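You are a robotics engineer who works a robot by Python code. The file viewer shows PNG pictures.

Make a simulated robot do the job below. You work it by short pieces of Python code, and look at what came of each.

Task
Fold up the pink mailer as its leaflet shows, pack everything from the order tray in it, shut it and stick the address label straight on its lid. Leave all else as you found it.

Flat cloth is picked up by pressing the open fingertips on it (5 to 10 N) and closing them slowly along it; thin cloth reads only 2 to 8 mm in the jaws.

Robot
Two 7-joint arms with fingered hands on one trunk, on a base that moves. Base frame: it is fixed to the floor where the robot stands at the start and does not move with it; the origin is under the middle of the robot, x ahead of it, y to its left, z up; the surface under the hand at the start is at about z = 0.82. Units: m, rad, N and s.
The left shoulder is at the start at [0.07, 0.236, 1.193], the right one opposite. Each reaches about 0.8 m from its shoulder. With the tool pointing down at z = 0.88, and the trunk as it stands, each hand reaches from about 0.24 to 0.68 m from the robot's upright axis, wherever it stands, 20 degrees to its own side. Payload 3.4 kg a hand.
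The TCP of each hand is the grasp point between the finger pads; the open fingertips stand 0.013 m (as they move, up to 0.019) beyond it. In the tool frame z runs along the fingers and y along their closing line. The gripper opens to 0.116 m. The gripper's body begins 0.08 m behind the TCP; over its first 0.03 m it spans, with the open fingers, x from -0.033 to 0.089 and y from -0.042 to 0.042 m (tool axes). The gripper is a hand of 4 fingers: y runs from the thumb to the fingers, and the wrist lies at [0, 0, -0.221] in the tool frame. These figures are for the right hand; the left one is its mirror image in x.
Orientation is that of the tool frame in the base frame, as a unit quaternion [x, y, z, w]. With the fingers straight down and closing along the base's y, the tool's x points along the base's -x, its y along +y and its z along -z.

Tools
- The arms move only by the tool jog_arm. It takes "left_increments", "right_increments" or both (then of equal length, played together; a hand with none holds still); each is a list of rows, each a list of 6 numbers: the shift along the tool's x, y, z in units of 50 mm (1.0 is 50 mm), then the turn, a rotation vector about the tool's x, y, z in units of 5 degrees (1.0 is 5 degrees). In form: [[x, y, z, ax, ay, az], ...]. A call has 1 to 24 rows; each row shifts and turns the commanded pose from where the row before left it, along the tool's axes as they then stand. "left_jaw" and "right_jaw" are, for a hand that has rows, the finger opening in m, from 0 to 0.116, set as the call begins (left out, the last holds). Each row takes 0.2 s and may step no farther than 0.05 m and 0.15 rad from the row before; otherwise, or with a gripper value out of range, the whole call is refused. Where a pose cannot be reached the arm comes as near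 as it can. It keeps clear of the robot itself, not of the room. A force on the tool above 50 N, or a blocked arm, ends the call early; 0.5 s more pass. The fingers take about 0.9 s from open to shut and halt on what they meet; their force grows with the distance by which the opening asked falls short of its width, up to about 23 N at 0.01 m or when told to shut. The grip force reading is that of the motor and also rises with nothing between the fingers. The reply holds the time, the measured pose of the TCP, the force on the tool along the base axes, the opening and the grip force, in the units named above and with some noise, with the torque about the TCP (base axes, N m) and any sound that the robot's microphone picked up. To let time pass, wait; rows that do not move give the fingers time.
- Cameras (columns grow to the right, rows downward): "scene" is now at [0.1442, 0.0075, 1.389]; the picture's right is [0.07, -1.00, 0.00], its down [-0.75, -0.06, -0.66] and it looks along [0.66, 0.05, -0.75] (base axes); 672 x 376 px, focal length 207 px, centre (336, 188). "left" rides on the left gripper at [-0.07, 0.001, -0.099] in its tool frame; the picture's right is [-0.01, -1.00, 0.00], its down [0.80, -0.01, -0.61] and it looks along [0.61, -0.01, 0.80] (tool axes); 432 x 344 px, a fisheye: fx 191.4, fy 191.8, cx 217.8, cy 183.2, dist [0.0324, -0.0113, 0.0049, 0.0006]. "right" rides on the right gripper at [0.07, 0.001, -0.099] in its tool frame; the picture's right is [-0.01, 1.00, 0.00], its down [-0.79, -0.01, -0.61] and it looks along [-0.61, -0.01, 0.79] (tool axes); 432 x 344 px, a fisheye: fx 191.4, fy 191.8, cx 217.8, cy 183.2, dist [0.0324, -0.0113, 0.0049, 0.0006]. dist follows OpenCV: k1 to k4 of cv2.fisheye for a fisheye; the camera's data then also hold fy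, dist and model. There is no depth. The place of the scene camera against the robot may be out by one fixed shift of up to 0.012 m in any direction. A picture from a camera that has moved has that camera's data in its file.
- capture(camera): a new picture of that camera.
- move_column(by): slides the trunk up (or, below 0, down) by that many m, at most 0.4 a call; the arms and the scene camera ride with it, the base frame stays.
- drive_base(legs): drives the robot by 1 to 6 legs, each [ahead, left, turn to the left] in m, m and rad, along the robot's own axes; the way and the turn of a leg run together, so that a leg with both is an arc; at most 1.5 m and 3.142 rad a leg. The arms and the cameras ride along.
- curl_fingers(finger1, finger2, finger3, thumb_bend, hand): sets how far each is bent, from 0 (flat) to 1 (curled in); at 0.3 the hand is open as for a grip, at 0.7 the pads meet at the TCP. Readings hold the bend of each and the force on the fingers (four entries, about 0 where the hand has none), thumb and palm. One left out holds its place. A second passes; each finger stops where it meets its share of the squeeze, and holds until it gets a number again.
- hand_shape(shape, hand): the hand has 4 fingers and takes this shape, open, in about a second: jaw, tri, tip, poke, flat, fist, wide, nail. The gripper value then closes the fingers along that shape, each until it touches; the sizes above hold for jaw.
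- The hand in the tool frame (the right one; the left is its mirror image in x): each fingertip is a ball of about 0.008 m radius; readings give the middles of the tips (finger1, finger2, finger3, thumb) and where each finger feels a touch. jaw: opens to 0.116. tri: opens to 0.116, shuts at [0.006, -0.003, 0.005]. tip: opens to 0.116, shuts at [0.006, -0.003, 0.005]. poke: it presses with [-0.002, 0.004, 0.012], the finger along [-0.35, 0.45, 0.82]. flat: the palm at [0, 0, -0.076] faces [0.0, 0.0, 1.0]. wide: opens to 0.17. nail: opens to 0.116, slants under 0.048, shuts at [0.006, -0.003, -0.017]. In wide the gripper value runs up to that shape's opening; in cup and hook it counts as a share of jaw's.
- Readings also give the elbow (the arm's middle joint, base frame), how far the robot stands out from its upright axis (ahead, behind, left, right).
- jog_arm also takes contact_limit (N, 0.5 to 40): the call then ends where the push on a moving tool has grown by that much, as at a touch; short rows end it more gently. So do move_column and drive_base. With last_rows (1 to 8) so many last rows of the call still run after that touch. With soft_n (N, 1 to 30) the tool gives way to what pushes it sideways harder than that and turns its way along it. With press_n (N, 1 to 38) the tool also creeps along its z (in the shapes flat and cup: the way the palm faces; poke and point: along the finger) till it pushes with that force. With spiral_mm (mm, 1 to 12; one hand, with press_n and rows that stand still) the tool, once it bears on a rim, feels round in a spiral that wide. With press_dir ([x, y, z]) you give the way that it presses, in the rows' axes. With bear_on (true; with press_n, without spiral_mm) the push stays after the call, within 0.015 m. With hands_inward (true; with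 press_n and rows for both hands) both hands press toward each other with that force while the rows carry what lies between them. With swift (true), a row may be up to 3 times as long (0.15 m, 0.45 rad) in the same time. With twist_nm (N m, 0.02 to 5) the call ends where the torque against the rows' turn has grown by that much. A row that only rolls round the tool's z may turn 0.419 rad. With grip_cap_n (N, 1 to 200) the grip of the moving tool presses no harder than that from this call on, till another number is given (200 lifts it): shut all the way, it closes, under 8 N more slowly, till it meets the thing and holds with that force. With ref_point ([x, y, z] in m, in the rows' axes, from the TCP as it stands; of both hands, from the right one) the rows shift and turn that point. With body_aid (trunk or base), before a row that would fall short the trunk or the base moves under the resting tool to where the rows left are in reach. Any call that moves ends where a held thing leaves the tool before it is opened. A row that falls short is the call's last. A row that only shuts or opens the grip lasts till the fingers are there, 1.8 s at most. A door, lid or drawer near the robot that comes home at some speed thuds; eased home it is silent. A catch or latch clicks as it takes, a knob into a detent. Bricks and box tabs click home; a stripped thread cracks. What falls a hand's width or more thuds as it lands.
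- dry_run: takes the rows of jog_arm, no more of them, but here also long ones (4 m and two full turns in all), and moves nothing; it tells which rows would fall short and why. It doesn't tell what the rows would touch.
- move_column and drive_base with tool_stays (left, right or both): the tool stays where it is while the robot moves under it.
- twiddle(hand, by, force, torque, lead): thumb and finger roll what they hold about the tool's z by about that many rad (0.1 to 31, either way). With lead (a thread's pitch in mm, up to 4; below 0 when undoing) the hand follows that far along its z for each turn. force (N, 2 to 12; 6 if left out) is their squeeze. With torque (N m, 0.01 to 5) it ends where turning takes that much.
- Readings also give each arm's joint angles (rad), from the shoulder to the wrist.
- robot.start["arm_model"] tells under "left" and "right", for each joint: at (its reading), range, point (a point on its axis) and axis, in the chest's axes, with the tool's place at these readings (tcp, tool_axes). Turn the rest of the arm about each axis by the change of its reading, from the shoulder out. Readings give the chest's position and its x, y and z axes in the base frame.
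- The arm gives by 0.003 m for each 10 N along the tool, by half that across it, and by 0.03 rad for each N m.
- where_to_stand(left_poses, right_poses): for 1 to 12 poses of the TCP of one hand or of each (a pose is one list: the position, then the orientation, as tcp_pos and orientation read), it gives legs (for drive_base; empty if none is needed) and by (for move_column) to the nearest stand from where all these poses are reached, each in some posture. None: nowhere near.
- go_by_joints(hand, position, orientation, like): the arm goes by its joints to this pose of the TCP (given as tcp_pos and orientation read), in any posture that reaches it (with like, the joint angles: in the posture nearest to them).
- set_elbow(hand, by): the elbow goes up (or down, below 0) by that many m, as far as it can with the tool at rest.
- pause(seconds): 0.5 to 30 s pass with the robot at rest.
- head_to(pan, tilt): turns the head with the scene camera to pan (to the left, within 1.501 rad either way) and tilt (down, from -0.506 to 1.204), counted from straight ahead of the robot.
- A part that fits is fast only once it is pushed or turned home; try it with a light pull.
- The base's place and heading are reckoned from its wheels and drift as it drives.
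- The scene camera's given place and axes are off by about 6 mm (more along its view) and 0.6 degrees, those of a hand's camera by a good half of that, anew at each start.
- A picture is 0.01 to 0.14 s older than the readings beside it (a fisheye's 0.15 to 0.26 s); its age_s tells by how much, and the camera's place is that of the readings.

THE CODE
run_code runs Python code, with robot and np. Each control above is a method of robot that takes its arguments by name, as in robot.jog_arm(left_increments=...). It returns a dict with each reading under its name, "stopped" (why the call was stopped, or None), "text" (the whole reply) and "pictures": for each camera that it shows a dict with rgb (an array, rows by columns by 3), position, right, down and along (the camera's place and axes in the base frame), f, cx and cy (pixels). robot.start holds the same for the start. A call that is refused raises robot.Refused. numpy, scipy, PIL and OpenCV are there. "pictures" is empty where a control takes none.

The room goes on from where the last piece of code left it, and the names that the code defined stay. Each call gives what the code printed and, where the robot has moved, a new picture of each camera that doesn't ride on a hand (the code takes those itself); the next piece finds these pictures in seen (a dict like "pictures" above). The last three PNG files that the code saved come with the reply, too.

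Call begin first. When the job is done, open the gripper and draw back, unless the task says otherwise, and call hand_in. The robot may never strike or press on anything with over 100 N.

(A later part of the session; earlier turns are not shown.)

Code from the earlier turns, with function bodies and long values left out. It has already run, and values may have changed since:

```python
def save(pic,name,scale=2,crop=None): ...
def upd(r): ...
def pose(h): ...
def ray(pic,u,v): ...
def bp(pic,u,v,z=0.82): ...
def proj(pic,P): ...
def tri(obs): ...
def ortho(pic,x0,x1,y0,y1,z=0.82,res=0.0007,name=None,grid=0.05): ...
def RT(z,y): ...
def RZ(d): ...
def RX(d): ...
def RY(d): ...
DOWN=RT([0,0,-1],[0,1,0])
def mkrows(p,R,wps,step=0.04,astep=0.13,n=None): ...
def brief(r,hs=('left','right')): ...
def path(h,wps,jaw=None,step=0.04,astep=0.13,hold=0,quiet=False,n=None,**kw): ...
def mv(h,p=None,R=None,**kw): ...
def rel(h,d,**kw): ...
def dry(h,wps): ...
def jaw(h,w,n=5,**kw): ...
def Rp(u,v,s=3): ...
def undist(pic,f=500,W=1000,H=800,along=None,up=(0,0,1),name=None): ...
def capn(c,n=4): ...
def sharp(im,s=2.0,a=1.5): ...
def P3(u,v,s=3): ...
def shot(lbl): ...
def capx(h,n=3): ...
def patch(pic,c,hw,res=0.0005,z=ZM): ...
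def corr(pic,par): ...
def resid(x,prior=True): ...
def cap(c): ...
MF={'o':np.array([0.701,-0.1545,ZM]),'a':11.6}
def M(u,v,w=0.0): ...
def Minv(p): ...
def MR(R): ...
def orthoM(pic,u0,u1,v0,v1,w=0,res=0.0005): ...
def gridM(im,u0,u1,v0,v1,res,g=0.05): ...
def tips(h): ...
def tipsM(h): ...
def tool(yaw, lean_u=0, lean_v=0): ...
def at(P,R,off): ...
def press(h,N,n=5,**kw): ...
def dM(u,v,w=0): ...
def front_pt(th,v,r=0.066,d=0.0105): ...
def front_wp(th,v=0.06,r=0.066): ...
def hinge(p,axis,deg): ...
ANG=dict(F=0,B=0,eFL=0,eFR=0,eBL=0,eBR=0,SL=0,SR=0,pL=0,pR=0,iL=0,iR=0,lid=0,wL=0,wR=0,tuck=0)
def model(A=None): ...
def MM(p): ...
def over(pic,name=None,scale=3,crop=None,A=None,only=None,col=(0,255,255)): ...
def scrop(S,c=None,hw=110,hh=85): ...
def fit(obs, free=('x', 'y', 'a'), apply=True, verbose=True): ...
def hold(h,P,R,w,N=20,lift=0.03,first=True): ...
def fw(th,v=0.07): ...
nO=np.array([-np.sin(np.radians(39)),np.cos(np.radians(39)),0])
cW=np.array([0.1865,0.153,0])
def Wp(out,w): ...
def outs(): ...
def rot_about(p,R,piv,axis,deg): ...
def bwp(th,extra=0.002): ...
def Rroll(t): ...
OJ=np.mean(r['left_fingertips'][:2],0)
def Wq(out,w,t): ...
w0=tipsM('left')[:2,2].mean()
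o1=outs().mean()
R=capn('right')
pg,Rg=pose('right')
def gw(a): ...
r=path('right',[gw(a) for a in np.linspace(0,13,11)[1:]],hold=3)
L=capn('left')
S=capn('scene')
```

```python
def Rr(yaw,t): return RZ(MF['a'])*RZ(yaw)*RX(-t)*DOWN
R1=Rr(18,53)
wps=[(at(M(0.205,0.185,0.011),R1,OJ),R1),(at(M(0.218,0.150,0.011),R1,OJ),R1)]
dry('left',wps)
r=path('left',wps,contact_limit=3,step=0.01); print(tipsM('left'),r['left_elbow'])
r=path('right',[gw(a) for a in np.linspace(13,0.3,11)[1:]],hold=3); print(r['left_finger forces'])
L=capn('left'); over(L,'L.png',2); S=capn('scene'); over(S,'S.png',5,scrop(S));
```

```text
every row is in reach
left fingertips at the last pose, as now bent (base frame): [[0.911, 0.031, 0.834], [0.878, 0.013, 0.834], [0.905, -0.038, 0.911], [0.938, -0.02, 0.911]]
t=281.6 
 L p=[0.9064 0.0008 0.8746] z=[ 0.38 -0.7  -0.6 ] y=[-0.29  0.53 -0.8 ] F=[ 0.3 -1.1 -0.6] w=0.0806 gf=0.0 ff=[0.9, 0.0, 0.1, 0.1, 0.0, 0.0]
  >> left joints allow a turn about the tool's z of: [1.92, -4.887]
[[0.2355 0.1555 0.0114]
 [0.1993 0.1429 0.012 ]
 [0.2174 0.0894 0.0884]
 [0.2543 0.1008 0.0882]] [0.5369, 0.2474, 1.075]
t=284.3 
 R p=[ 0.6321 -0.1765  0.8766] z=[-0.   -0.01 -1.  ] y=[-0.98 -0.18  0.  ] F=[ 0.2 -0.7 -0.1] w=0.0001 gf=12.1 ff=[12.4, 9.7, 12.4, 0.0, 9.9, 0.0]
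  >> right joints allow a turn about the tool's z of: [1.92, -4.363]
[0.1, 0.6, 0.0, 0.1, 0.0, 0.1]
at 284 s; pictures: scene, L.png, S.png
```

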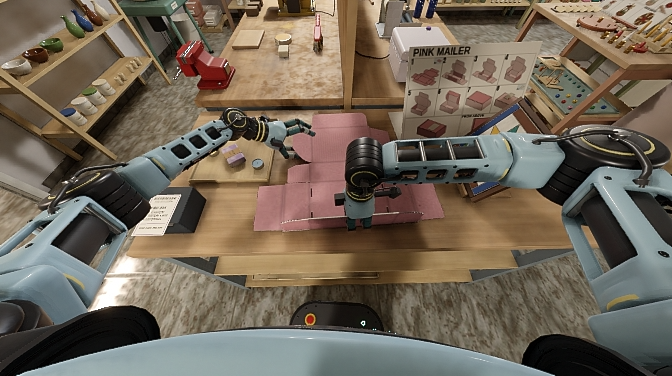

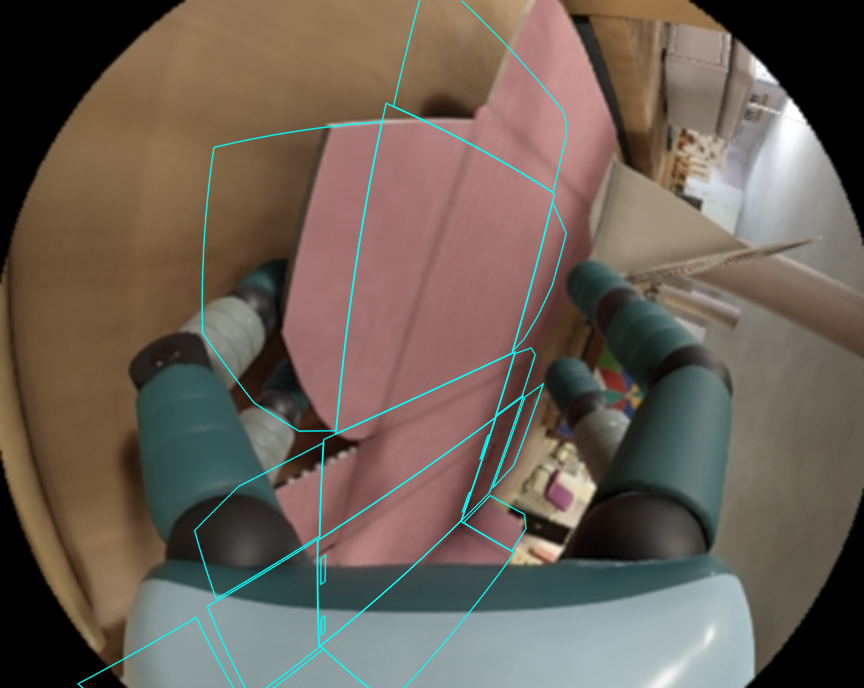

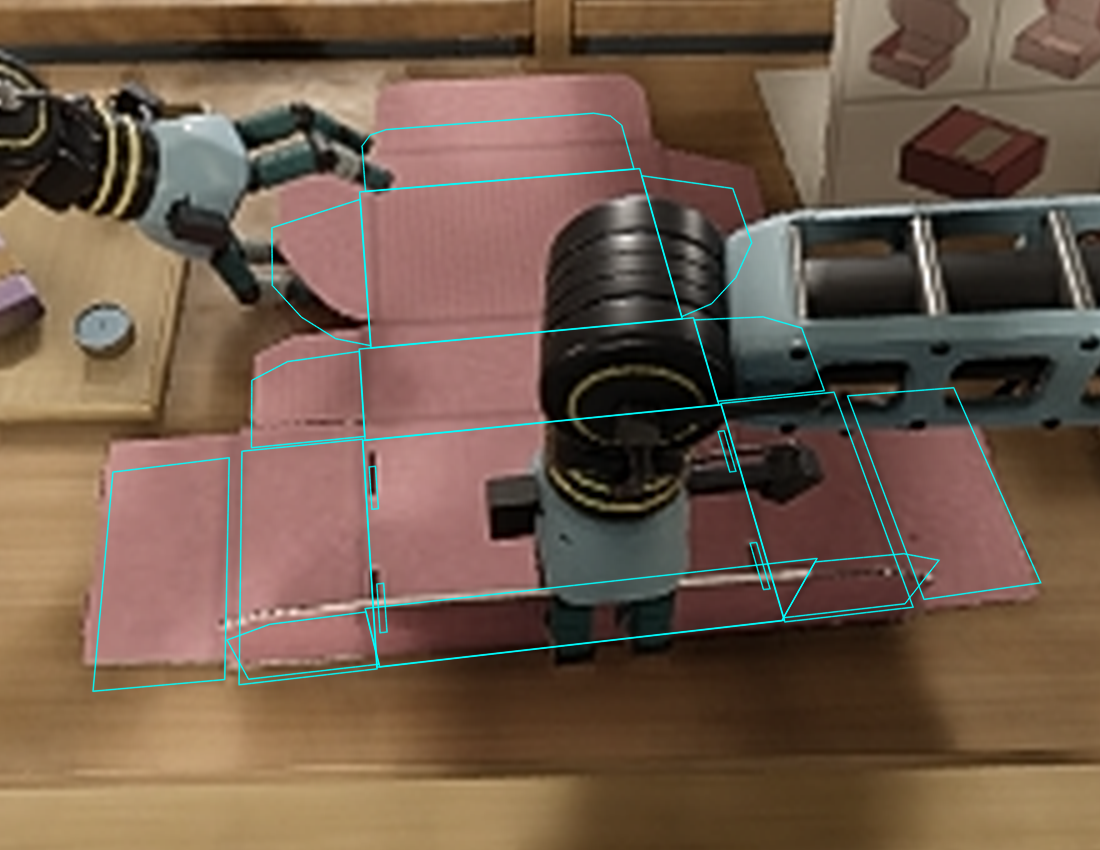

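```python
r=path('right',[gw(a) for a in np.linspace(0.3,14,11)[1:]],hold=1)
r=jaw('left',0.058,n=4); OJ=np.mean(r['left_fingertips'][:2],0); print(OJ)
R1=Rr(15,58)
r=path('left',[(at(M(0.225,0.148,0.011),R1,OJ),R1),(at(M(0.228,0.125,0.011),R1,OJ),R1)],contact_limit=3,step=0.01); print(tipsM('left'),r['left_elbow'])
L0=capn('left'); save(L0,'L0.png',2)
r=path('right',[gw(a) for a in np.linspace(14,0.3,11)[1:]],hold=3); print(r['left_finger forces'])
L=capn('left'); over(L,'L.png',2); S=capn('scene'); over(S,'S.png',5,scrop(S));
```

```text
t=287.1 
 R p=[ 0.657  -0.1702  0.9838] z=[-0.23 -0.04 -0.97] y=[-0.96 -0.17  0.24] F=[-0.2 -0.1 -0.9] w=0.0001 gf=12.4 ff=[11.9, 9.8, 10.2, 0.1, 11.4, 0.0]
  >> right joints allow a turn about the tool's z of: [1.92, -4.189]
t=288.9 
 L p=[0.9063 0.0005 0.8746] z=[ 0.37 -0.71 -0.6 ] y=[-0.29  0.53 -0.8 ] F=[ 0.2  0.3 -1. ] w=0.0582 gf=0.0 ff=[0.4, 0.0, 0.1, 0.1, 0.0, 0.0]
  >> left joints allow a turn about the tool's z of: [1.92, -4.887]
[0.     0.0379 0.0052]
t=290.7 
 L p=[ 0.9161 -0.0146  0.8675] z=[ 0.36 -0.77 -0.53] y=[-0.22  0.48 -0.85] F=[ 0.9  0.3 -0.5] w=0.0576 gf=0.2 ff=[0.6, 0.0, 0.1, 0.1, 0.0, 0.0]
  >> left joints allow a turn about the tool's z of: [1.745, -5.061]
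[[0.2473 0.1289 0.0123]
 [0.2101 0.1193 0.0122]
 [0.2193 0.0814 0.0741]
 [0.2564 0.0916 0.075 ]] [0.5457, 0.2242, 1.0613]
t=293.3 
 R p=[ 0.6322 -0.1751  0.8772] z=[ 0.   -0.01 -1.  ] y=[-0.98 -0.18 -0.  ] F=[ 0.2 -0.9  0.5] w=0.0001 gf=11.7 ff=[12.6, 9.0, 11.2, 0.1, 10.6, 0.0]
  >> right joints allow a turn about the tool's z of: [1.92, -4.363]
[0.1, 0.7, 0.1, 0.0, 0.0, 0.0]
at 293 s; pictures: scene, L0.png, L.png, S.png
```

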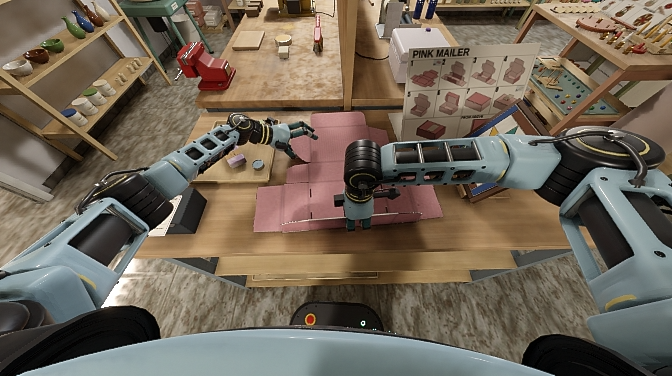

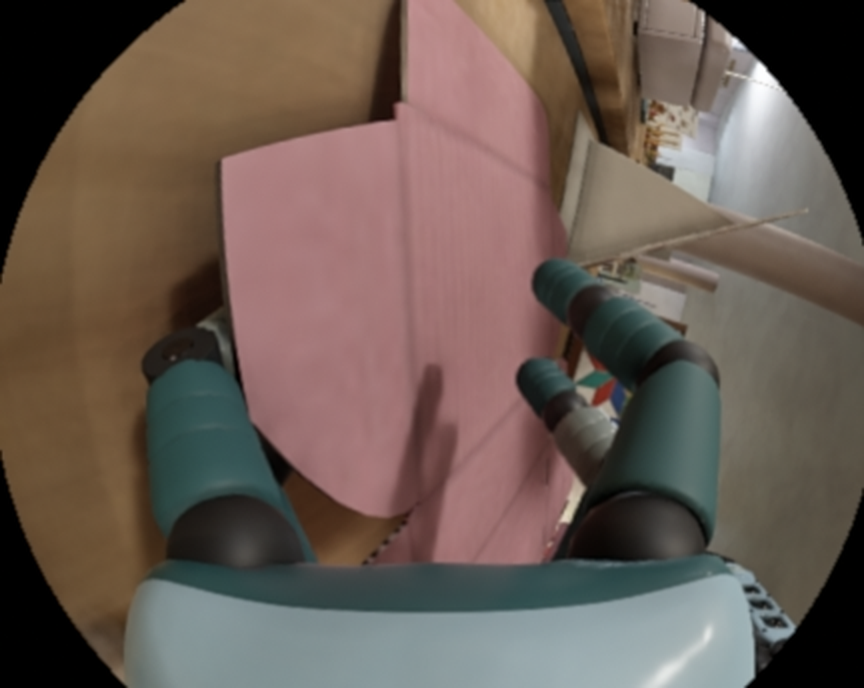

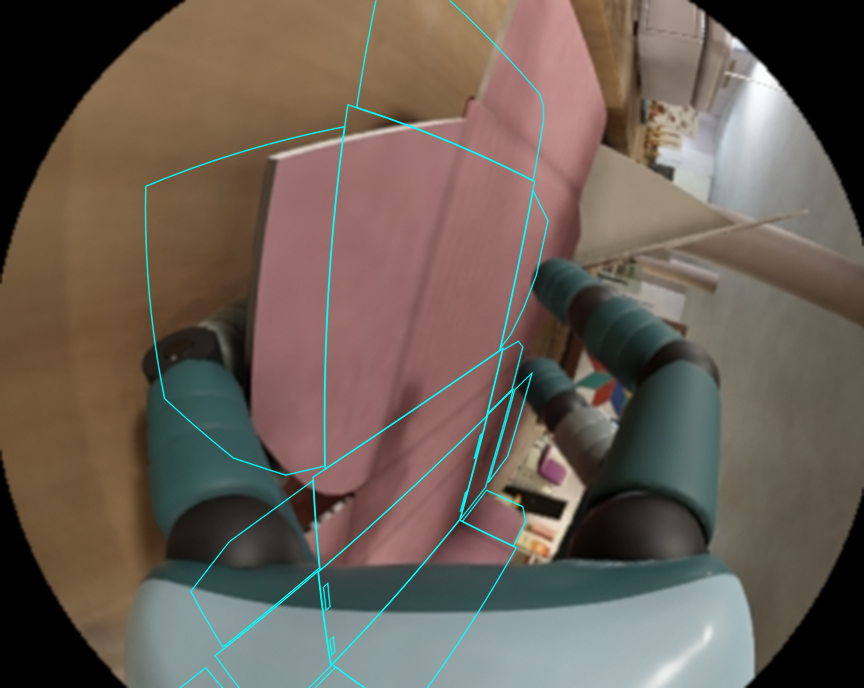

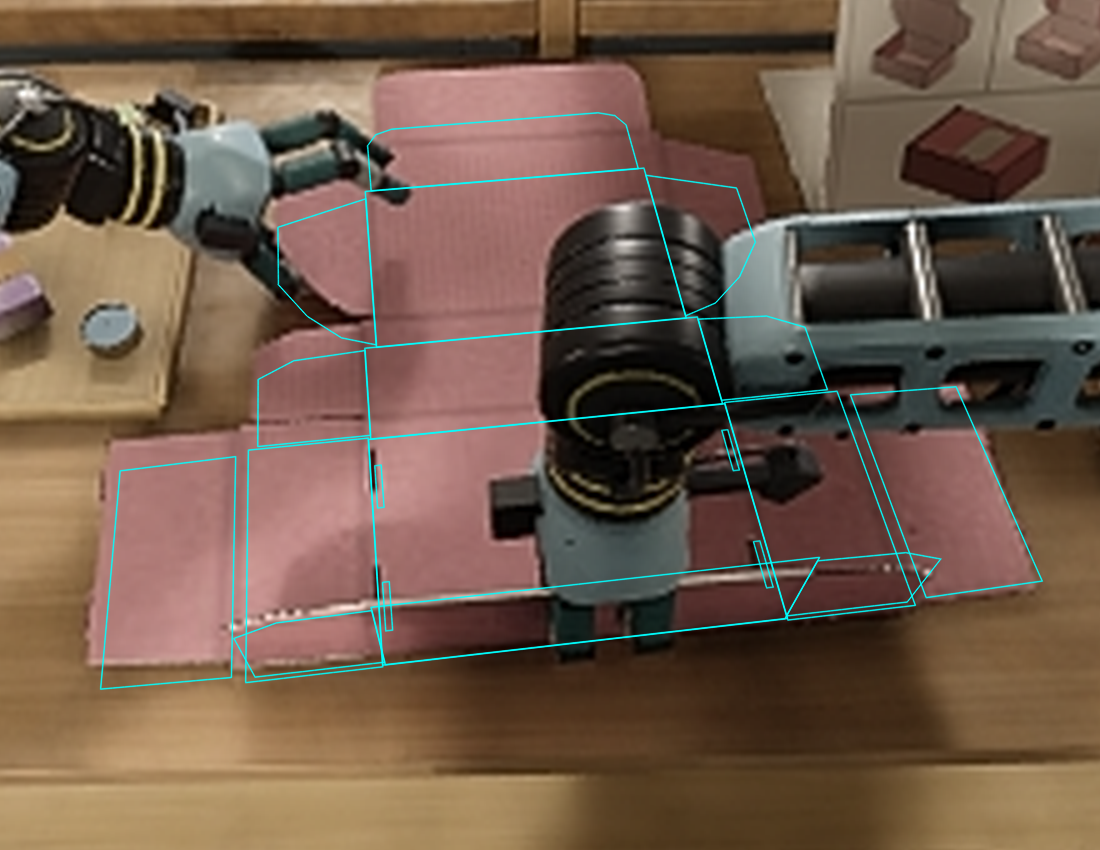

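```python
r=jaw('right',0.04,n=4,grip_cap_n=200)
r=rel('right',[0,0,0.065],quiet=True)
r=mv('right',M(0.002,-0.01,0.12),tool(88),jaw=0.06,quiet=True)
r=mv('right',M(0.002,-0.01,0.04),None,quiet=True)
r=mv('right',M(0.002,-0.01,0.016),None,step=0.005,quiet=True)
r=press('right',28,n=6,bear_on=True); print(tipsM('right'),r['left_finger forces'],r['left_ft_force'])
ANG['B']=10
L=capn('left'); over(L,'L.png',2); R=capn('right'); over(R,'R.png',3);  S=capn('scene'); over(S,'S.png',5,scrop(S));
```

```text
t=295.3 
 R p=[ 0.6322 -0.1751  0.8772] z=[ 0.   -0.01 -1.  ] y=[-0.98 -0.18  0.  ] F=[-0.3  0.3  0.3] w=0.0407 gf=0.1 ff=[0.0, 0.0, 0.1, 0.1, 0.1, 0.0]
  >> right joints allow a turn about the tool's z of: [1.92, -4.363]
t=301.3 
 R p=[ 0.7122 -0.1736  0.8352] z=[ 0.    0.01 -1.  ] y=[-0.99 -0.13 -0.  ] F=[ 0.5 -2.9 27.1] w=0.0595 gf=0.0 ff=[9.8, 5.7, 9.2, 0.1, 2.9, 0.1]
  >> right joints allow a turn about the tool's z of: [1.92, -4.014]
[[-0.035  -0.0288  0.0097]
 [-0.0339  0.0088  0.01  ]
 [ 0.0427  0.0057  0.0086]
 [ 0.0413 -0.031   0.0101]] [0.0, 2.0, 0.0, 0.0, 0.0, 0.0] [0.6, -0.3, -1.0]
at 301 s; pictures: scene, L.png, R.png, S.png
```

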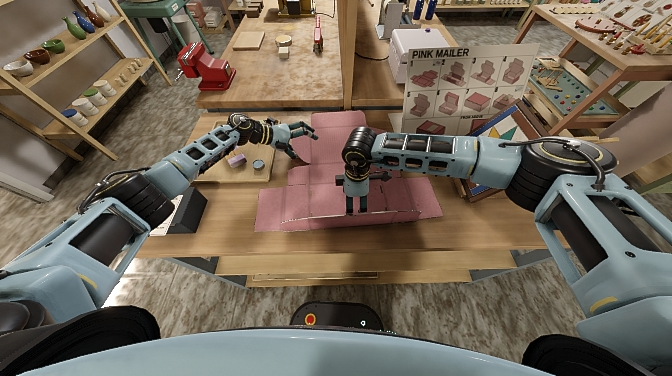

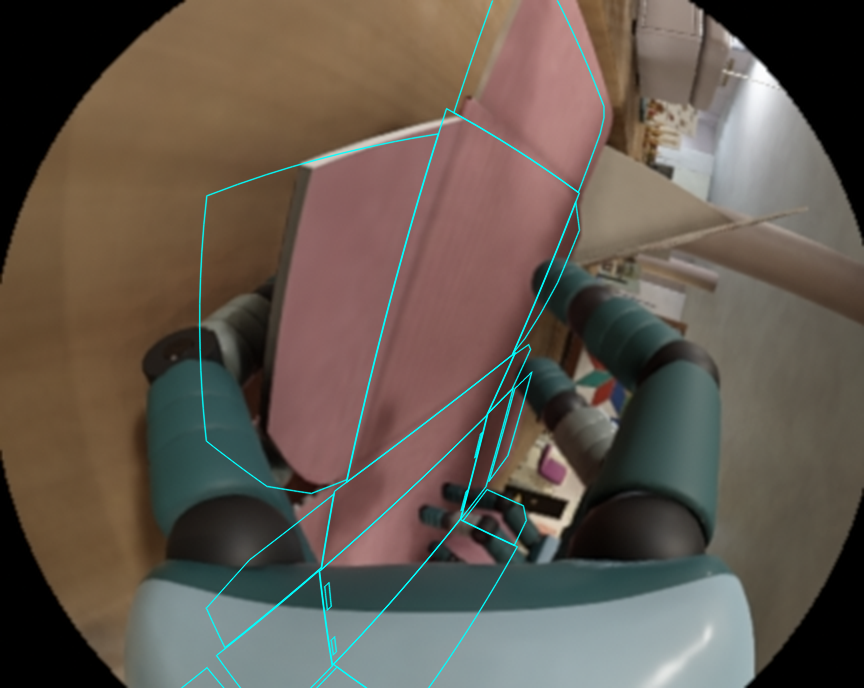

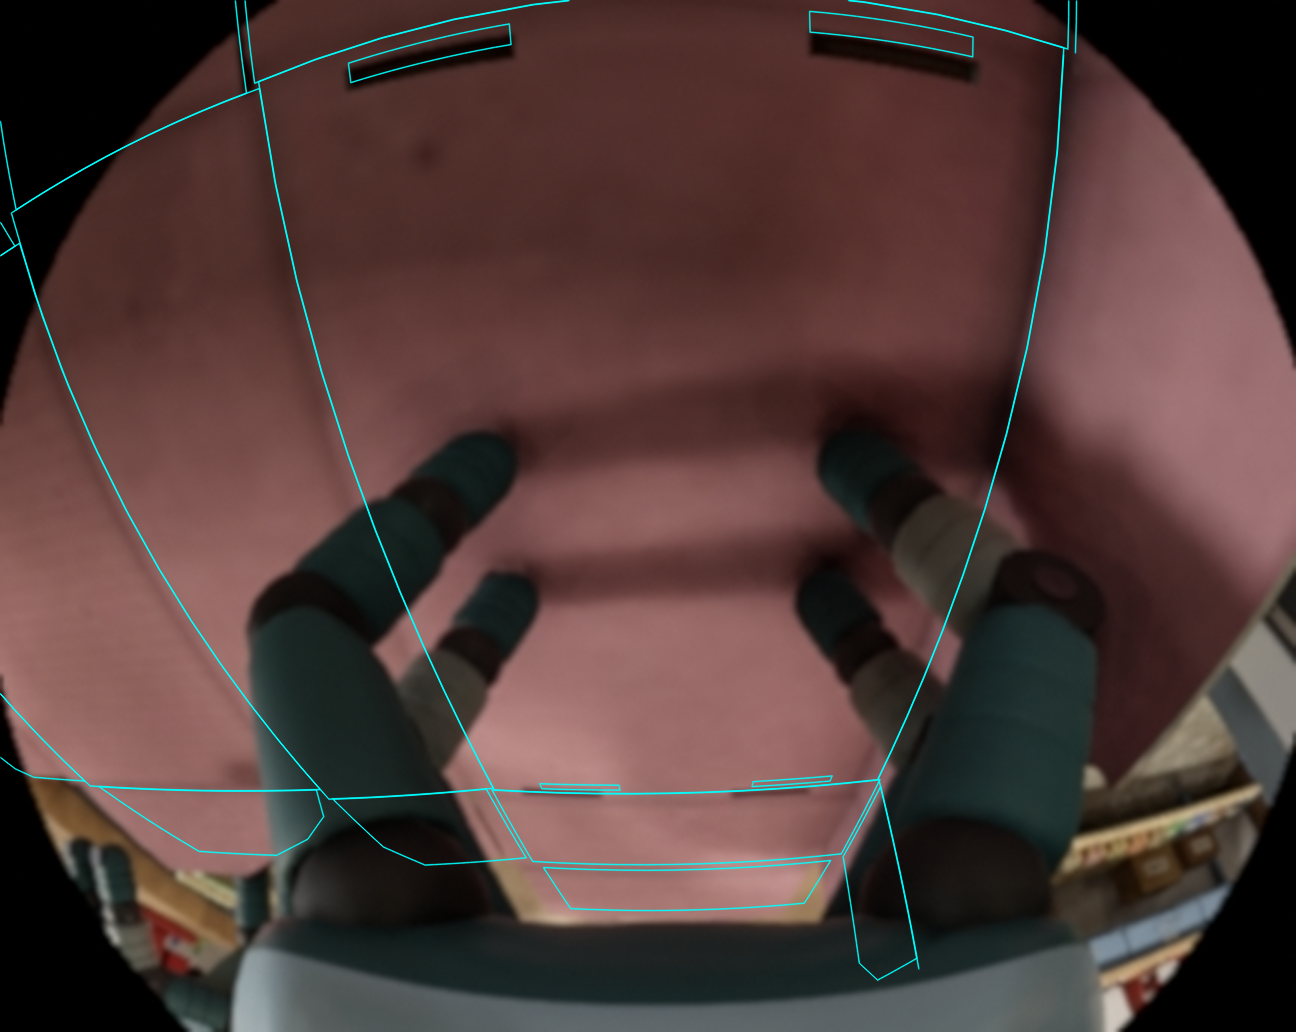

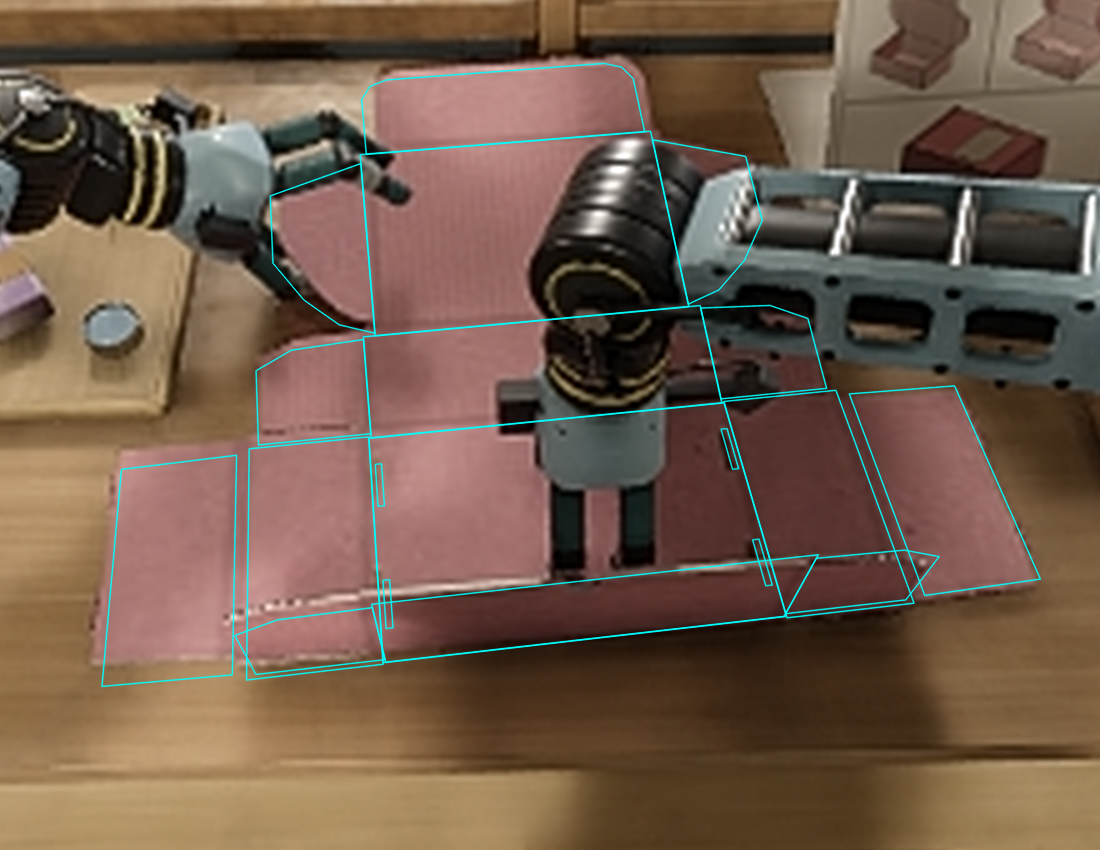

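```python
cs=scrop(S)
fit([(R,'slotR1','c',428,60),(R,'slotR-1','c',893,58),(R,'slotL1','c',563,793),(R,'slotL-1','c',770,793),(S,'iL',1,92,663,5,cs[0],cs[1])],('x','y','a'))
print(tipsM('left'))
def back_pt(th,s=0.15,v=0.118,d=0.011):
    t=np.radians(th); return M(0.077+s*np.cos(t)+d*np.sin(t),v,s*np.sin(t)-d*np.cos(t))
from scipy.spatial.transform import Slerp
def back_R(th):
    ks=[10,45,90,135]
    zs=np.array([[0.22,-0.82,-0.53],[0.25,-0.90,-0.35],[0.22,-0.94,-0.25],[0.10,-0.96,-0.25]])
    z=np.array([np.interp(th,ks,zs[:,i]) for i in range(3)]); t=np.radians(th+np.interp(th,[10,30],[-20,0]))
    return RZ(MF['a'])*RT(z,[np.sin(t),0,-np.cos(t)])
def bw(th,s=0.15,v=0.118): Q=back_R(th); return (at(back_pt(th,s,v),Q,OJ),Q)
print(bw(10)[0],pose('left')[0],(pose('left')[1].inv()*back_R(10)).magnitude())
dry('left',[bw(t) for t in (12,20,30,45,60,75,90,105,120,135)])
r=path('left',[bw(t) for t in np.arange(12,46,3)],hold=3); print(r['left_elbow'],r['right_ft_force'])
ANG['B']=45
L=capn('left'); over(L,'L.png',2); S=capn('scene'); over(S,'S.png',5,scrop(S));
```

```text
fit {'x': 3.0, 'y': 4.8, 'a': -2.1} err mm [0.9, 0.7, 1.7, 1.4, 0.6] 
  {'o': array([ 0.7098, -0.1581,  0.8215]), 'a': np.float64(8.022509518159966)} {}
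[[0.2366 0.1333 0.0135]
 [0.1998 0.1223 0.0128]
 [0.2101 0.0851 0.0754]
 [0.2469 0.0966 0.0764]]
[ 0.9304 -0.0209  0.871 ] [ 0.9138 -0.0149  0.8687] 0.18420196729951543
left hand would fall short: row 9, 10 (row 9: joint 7 at its end (1 is at the shoulder); short by 0.028 m and 0.209 rad; another posture of the arm reaches the last pose; with body_aid the robot looks for a place from which the rows are in reach)
left fingertips at the last pose, as now bent (base frame): [[0.662, -0.051, 0.949], [0.686, -0.038, 0.922], [0.632, -0.038, 0.872], [0.607, -0.05, 0.898]]
t=304.6 
 L p=[ 0.8596 -0.0283  0.9453] z=[ 0.38 -0.86 -0.35] y=[ 0.59  0.52 -0.62] F=[ 1.3  1.8 -2. ] w=0.0574 gf=0.1 ff=[1.9, 1.6, 0.0, 0.0, 0.0, 0.0]
  >> left joints allow a turn about the tool's z of: [0.873, -6.109]
[0.4922, 0.2736, 1.0549] [2.7, -1.3, 28.0]
at 305 s; pictures: scene, L.png, S.png
```

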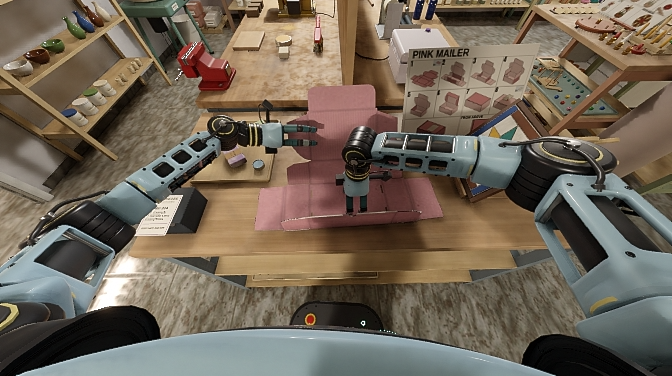

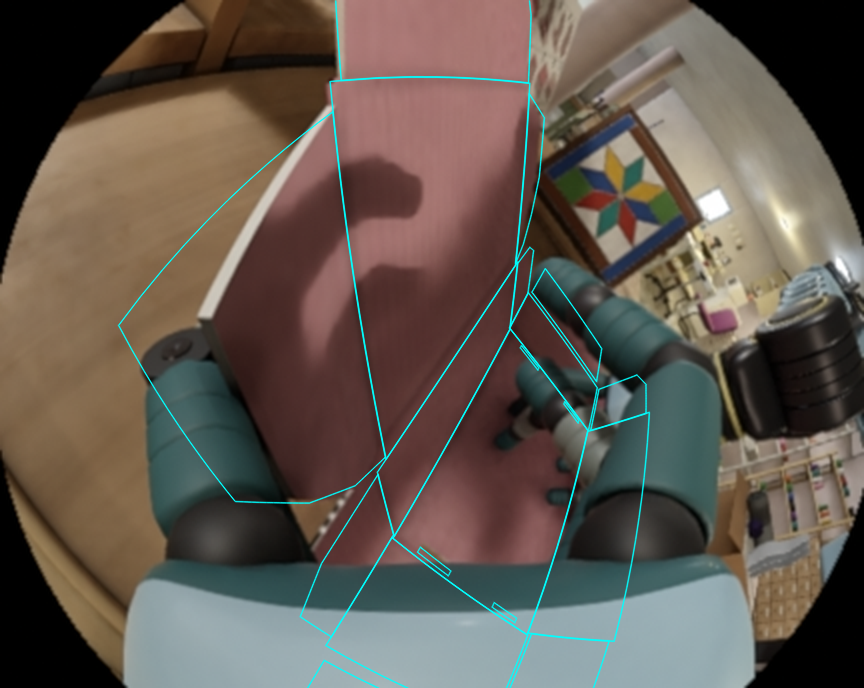

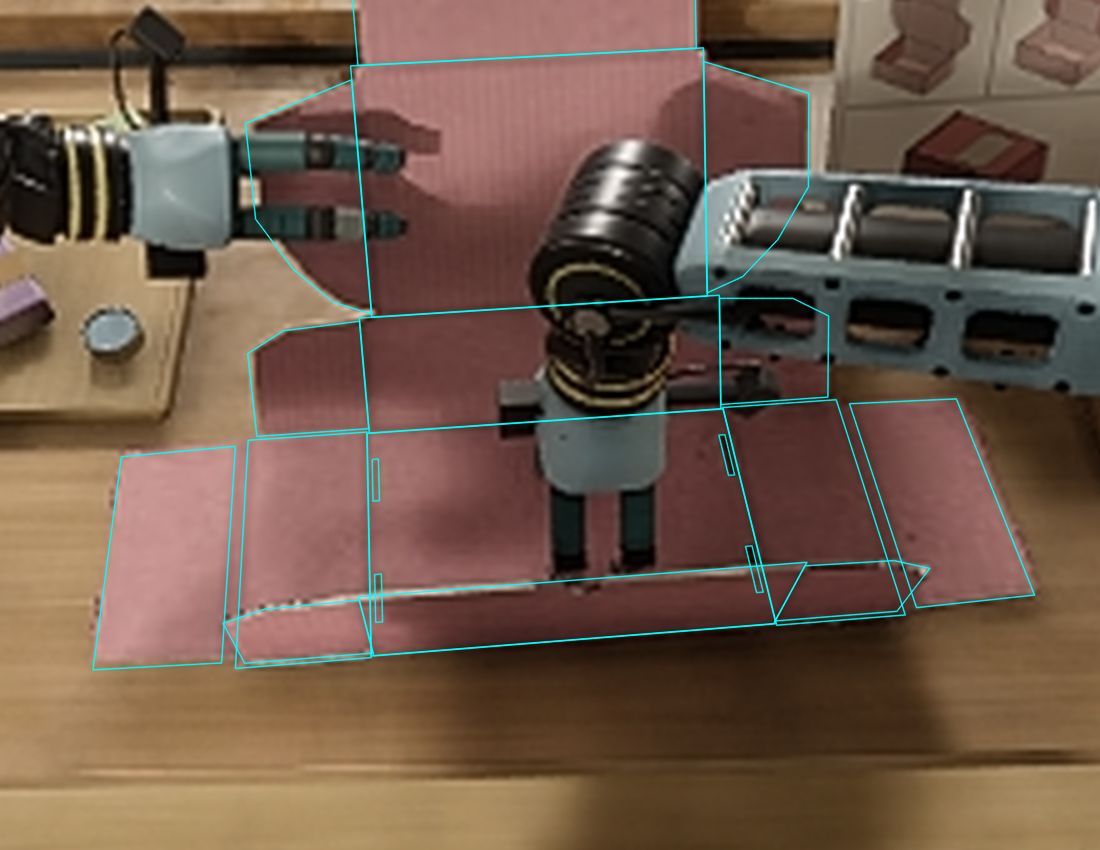

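```python
def back_R(th):
    ks=[10,45,90,135]
    zs=np.array([[0.22,-0.82,-0.53],[0.25,-0.90,-0.35],[0.15,-0.95,-0.25],[0.0,-0.97,-0.25]])
    z=np.array([np.interp(th,ks,zs[:,i]) for i in range(3)]); t=np.radians(np.interp(th,[45,90,135],[45,80,105]))
    return RZ(MF['a'])*RT(z,[np.sin(t),0,-np.cos(t)])
dry('left',[bw(t) for t in (60,75,90,105,120,135)])
r=path('left',[bw(t) for t in np.arange(48,85,4)],hold=3); print(r['left_elbow'],r['right_ft_force'])
ANG['B']=84
S=capn('scene'); over(S,'S0.png',4,scrop(S,M(0.05,0,0.08),130,110));
r=path('left',[bw(t) for t in np.arange(80,51,-4)],hold=3); print(r['left_elbow'],r['right_ft_force'])
ANG['B']=57
L=capn('left'); over(L,'L.png',2); S=capn('scene'); over(S,'S.png',4,scrop(S,M(0.05,0,0.08),130,110));
```

```text
left hand would fall short: row 6 (row 6: joint 7 at its end (1 is at the shoulder); short by 0.018 m and 0.07 rad; another posture of the arm reaches the last pose; with body_aid the robot looks for a place from which the rows are in reach)
left fingertips at the last pose, as now bent (base frame): [[0.668, -0.05, 0.953], [0.676, -0.039, 0.917], [0.604, -0.045, 0.899], [0.596, -0.054, 0.935]]
t=307.6 
 L p=[ 0.7586 -0.0359  0.9784] z=[ 0.29 -0.92 -0.26] y=[ 0.92  0.35 -0.2 ] F=[ 1.2  0.5 -0.7] w=0.0576 gf=0.0 ff=[0.1, 1.7, 0.0, 0.1, 0.1, 0.0]
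  >> left joints allow a turn about the tool's z of: [0.524, -6.283]
[0.4284, 0.3138, 1.0535] [2.1, -1.1, 28.8]
t=311.1 
 L p=[ 0.8435 -0.0306  0.9562] z=[ 0.36 -0.87 -0.34] y=[ 0.68  0.49 -0.55] F=[-0.2  1.2  0.2] w=0.0573 gf=0.1 ff=[0.6, 0.0, 0.1, 0.0, 0.0, 0.0]
  >> left joints allow a turn about the tool's z of: [0.873, -6.283]
[0.4859, 0.2778, 1.0567] [1.6, -1.4, 29.2]
at 311 s; pictures: scene, S0.png, L.png, S.png
```

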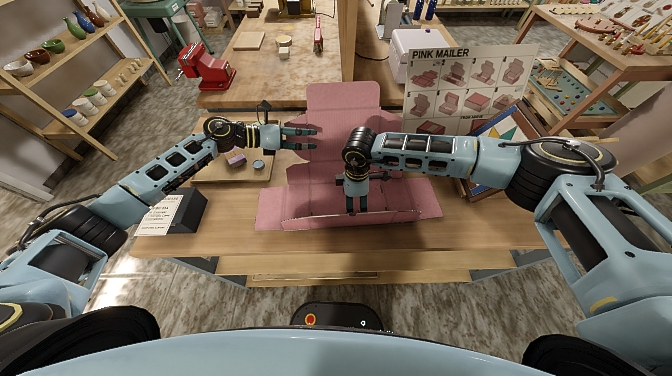

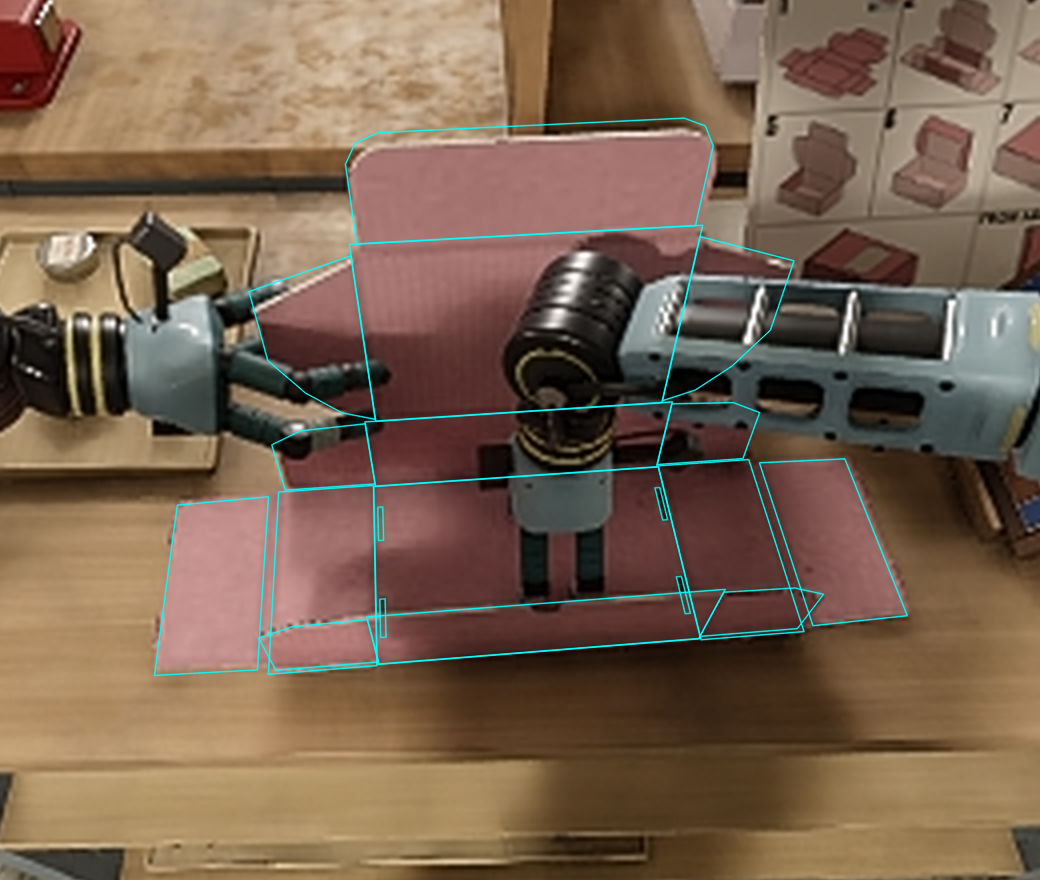

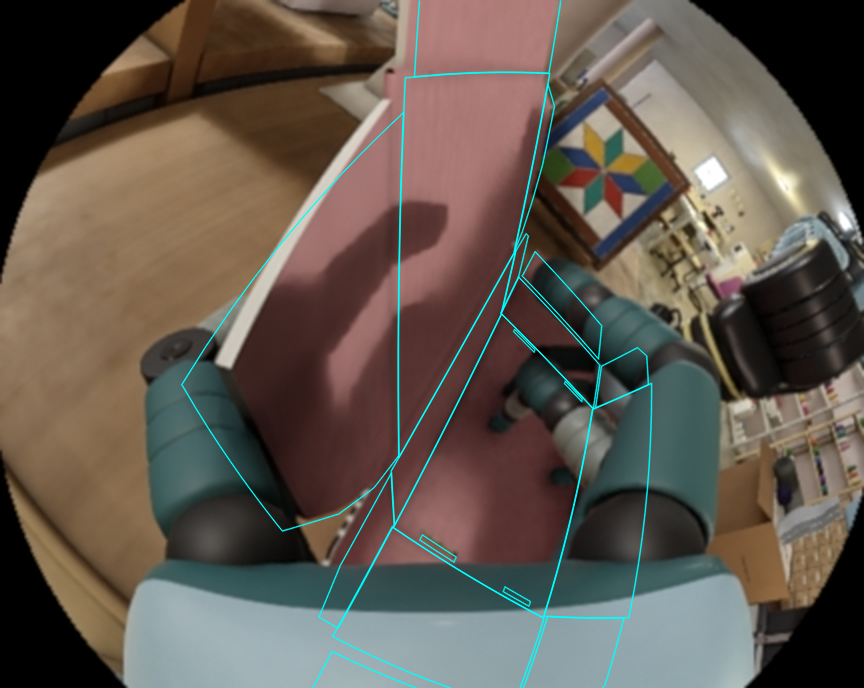

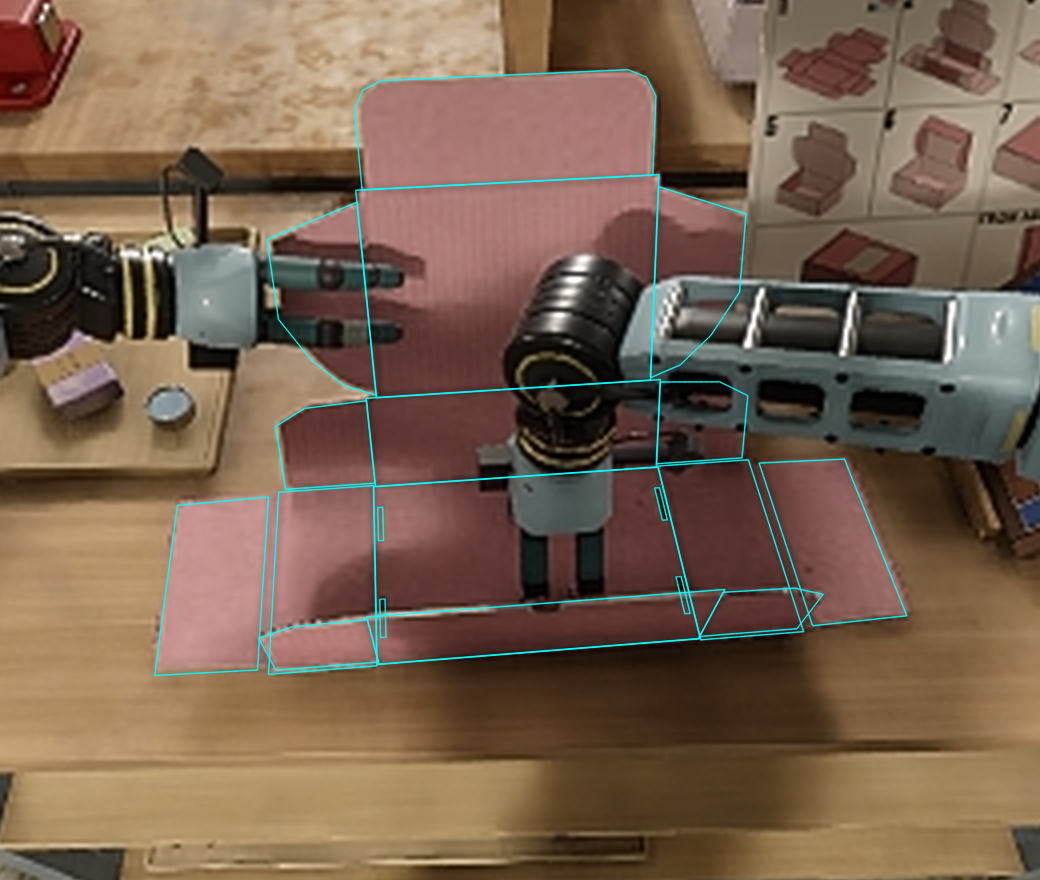

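```python
r=rel('right',[0,0,0.035],quiet=True)
r=mv('right',M(0.0,-0.243,0.05),tool(90),jaw=0.09); print(r['right_elbow'])
hold('right',M(0.0,-0.243),tool(90),0.09,32,first=False)
r=path('left',[bw(t) for t in np.arange(56,101,4)],hold=2); print(r['left_elbow'],r['right_ft_force'])
ANG['B']=100
S=capn('scene'); over(S,'S.png',4,scrop(S,M(0.05,0,0.08),130,110)); R=capn('right'); over(R,'R.png',3); 
```

```text
t=314.3 
 R p=[ 0.7423 -0.3989  0.8679] z=[ 0.    0.01 -1.  ] y=[-0.99 -0.14 -0.  ] F=[-0.9  0.3 -0.2] w=0.0895 gf=0.0 ff=[0.0, 0.0, 0.0, 0.0, 0.0, 0.0]
  >> right joints allow a turn about the tool's z of: [2.269, -3.491]
[0.5086, -0.5865, 1.1632]
t=318.7 
 R p=[ 0.7438 -0.3988  0.8343] z=[ 0. -0. -1.] y=[-0.99 -0.14 -0.  ] F=[ 0.4 -4.9 34. ] w=0.0902 gf=0.0 ff=[9.2, 9.5, 6.7, 0.1, 7.8, 0.1]
  >> right joints allow a turn about the tool's z of: [2.269, -3.665]
[[-0.054  -0.2615  0.009 ]
 [-0.0544 -0.2241  0.0085]
 [ 0.053  -0.2233  0.0074]
 [ 0.0531 -0.2613  0.0088]]
t=322.0 
 L p=[ 0.7154 -0.0387  0.9744] z=[ 0.25 -0.94 -0.25] y=[ 0.96  0.27 -0.04] F=[ 2.2 -0.7 -0.7] w=0.0575 gf=0.0 ff=[0.1, 1.6, 0.0, 0.0, 0.0, 0.1]
  >> left joints allow a turn about the tool's z of: [0.349, -6.283]
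[0.4032, 0.3268, 1.0565] [-0.6, -3.1, 31.1]
at 322 s; pictures: scene, S.png, R.png
```

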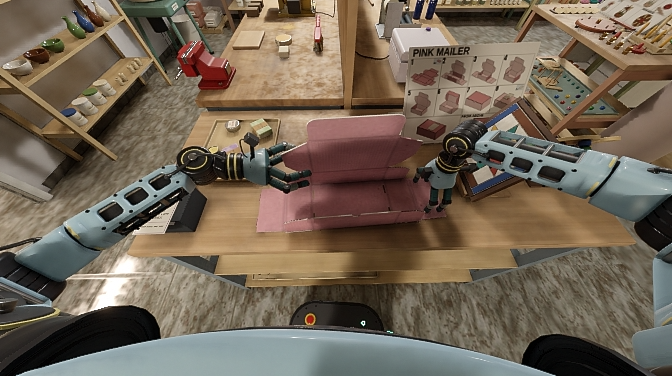

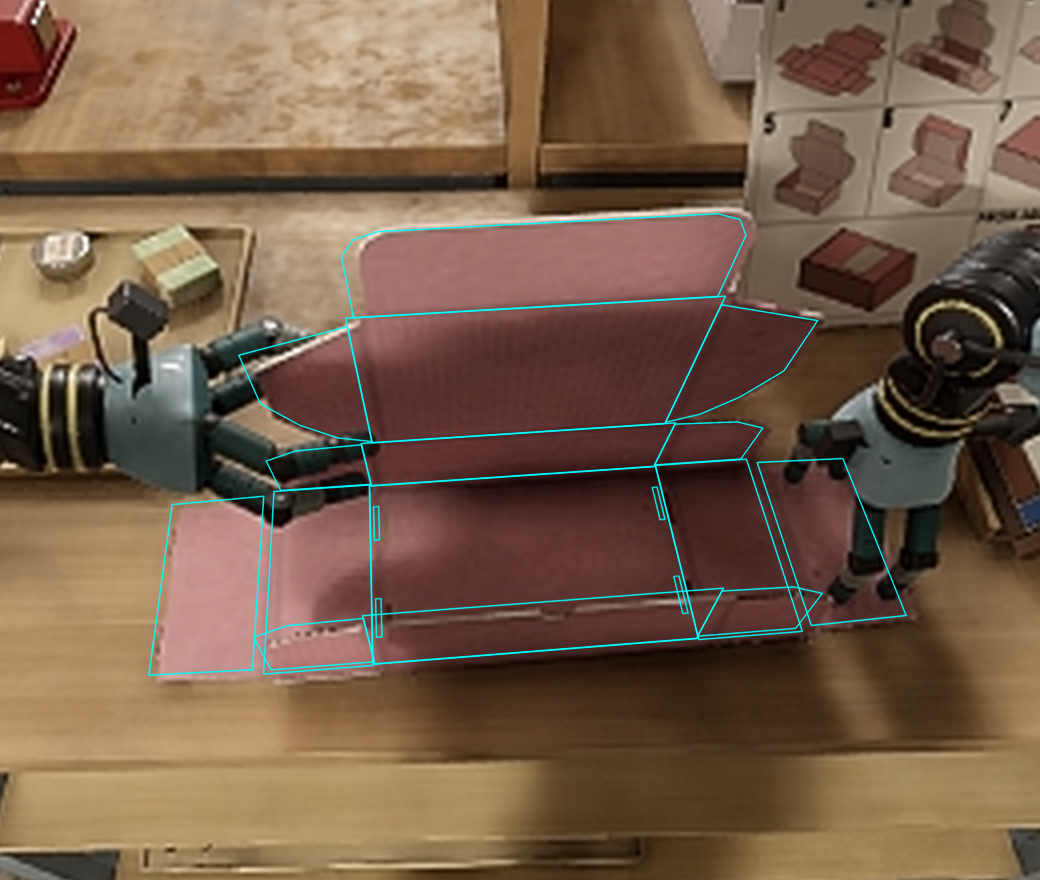

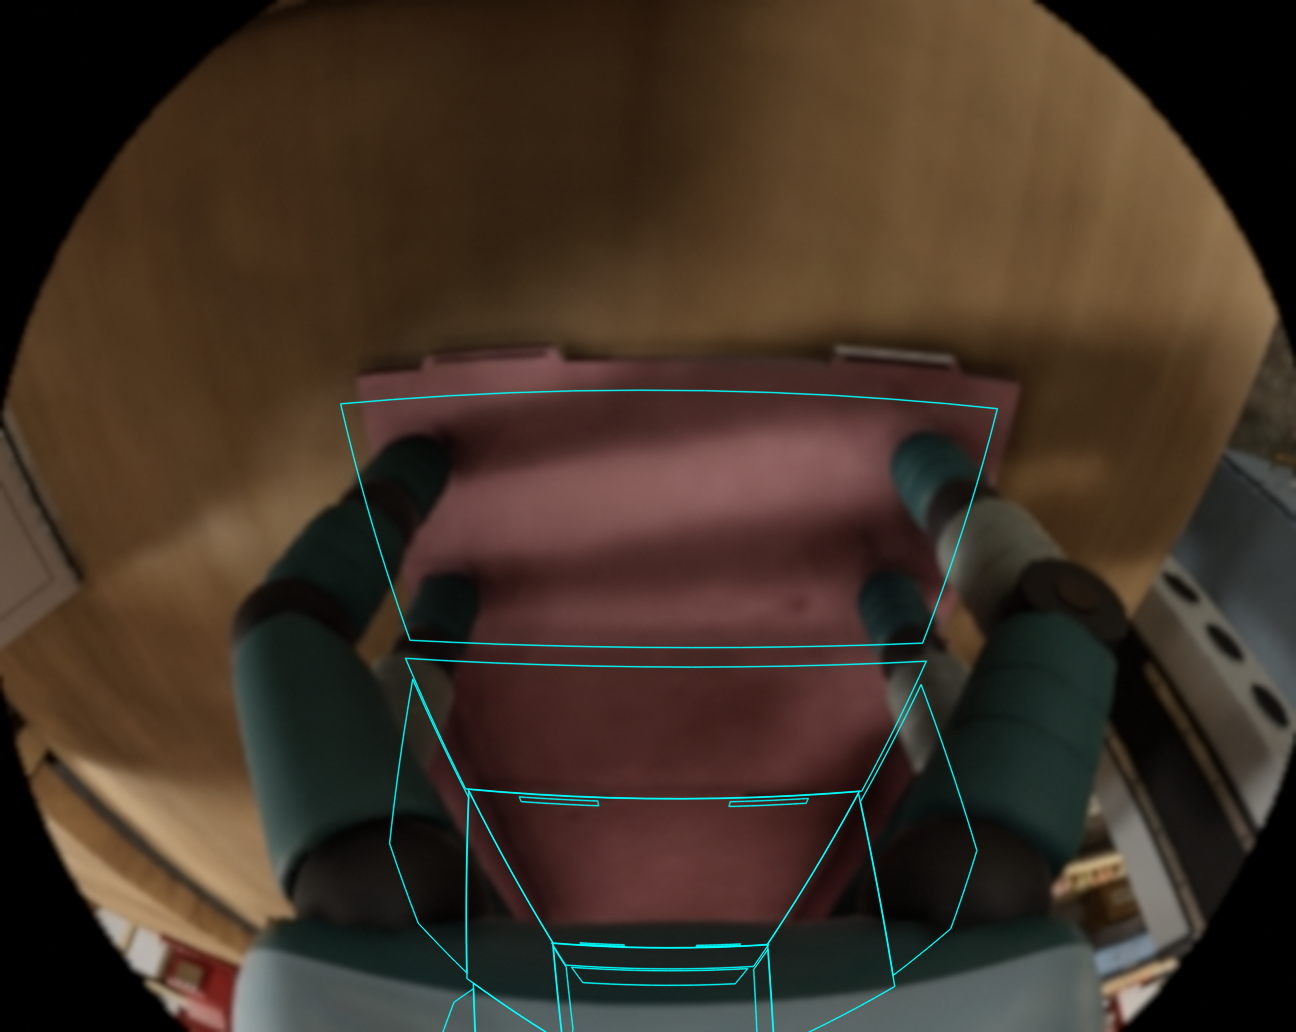

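```python
cs=scrop(S,M(0.05,0,0.08),130,110)
fit([(R,'iR',1,1020,383),(R,'iR',2,357,378),(S,'iL',1,157,681,4,cs[0],cs[1])],('x','y','a'))
def back_R(th):
    ks=[10,45,90,135]
    zs=np.array([[0.22,-0.82,-0.53],[0.25,-0.90,-0.35],[0.15,-0.95,-0.25],[0.0,-0.97,-0.25]])
    z=np.array([np.interp(th,ks,zs[:,i]) for i in range(3)]); t=np.radians(np.interp(th,[45,90,100,135],[45,80,85,96]))
    return RZ(MF['a'])*RT(z,[np.sin(t),0,-np.cos(t)])
r=path('left',[bw(t) for t in np.arange(104,129,4)],hold=3); print(r['left_elbow'],r['right_ft_force'])
ANG['B']=128
S=capn('scene'); over(S,'S0.png',4,scrop(S,M(0.05,0,0.08),130,110)); L=capn('left'); over(L,'L0.png',2)
r=path('left',[bw(t) for t in np.arange(124,75,-4)],hold=3); print(r['left_elbow'],r['right_ft_force'])
ANG['B']=88
L=capn('left'); over(L,'L.png',3); S=capn('scene');
```

```text
fit {'x': -4.3, 'y': -6.8, 'a': 0.0} err mm [0.7, 0.9, 0.4] 
  {'o': array([ 0.7054, -0.1649,  0.8215]), 'a': np.float64(8.051934565883633)} {}
t=324.6 
 L p=[ 0.6459 -0.0489  0.9452] z=[ 0.16 -0.95 -0.25] y=[0.99 0.15 0.07] F=[ 0.8  0.6 -0.3] w=0.0575 gf=0.0 ff=[0.1, 1.5, 0.0, 0.0, 0.0, 0.0]
  >> left joints allow a turn about the tool's z of: [0.0, -6.283]
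[0.3519, 0.3226, 1.0338] [0.0, -3.1, 31.5]
t=328.6 
 L p=[ 0.7764 -0.0412  0.9758] z=[ 0.31 -0.91 -0.28] y=[ 0.87  0.39 -0.29] F=[-0.4  0.4  0.3] w=0.0580 gf=0.0 ff=[0.0, 0.1, 0.0, 0.0, 0.0, 0.0]
  >> left joints allow a turn about the tool's z of: [0.698, -6.283]
[0.437, 0.2948, 1.027] [-0.4, -4.0, 31.1]
at 329 s; pictures: scene, S0.png, L0.png, L.png
```

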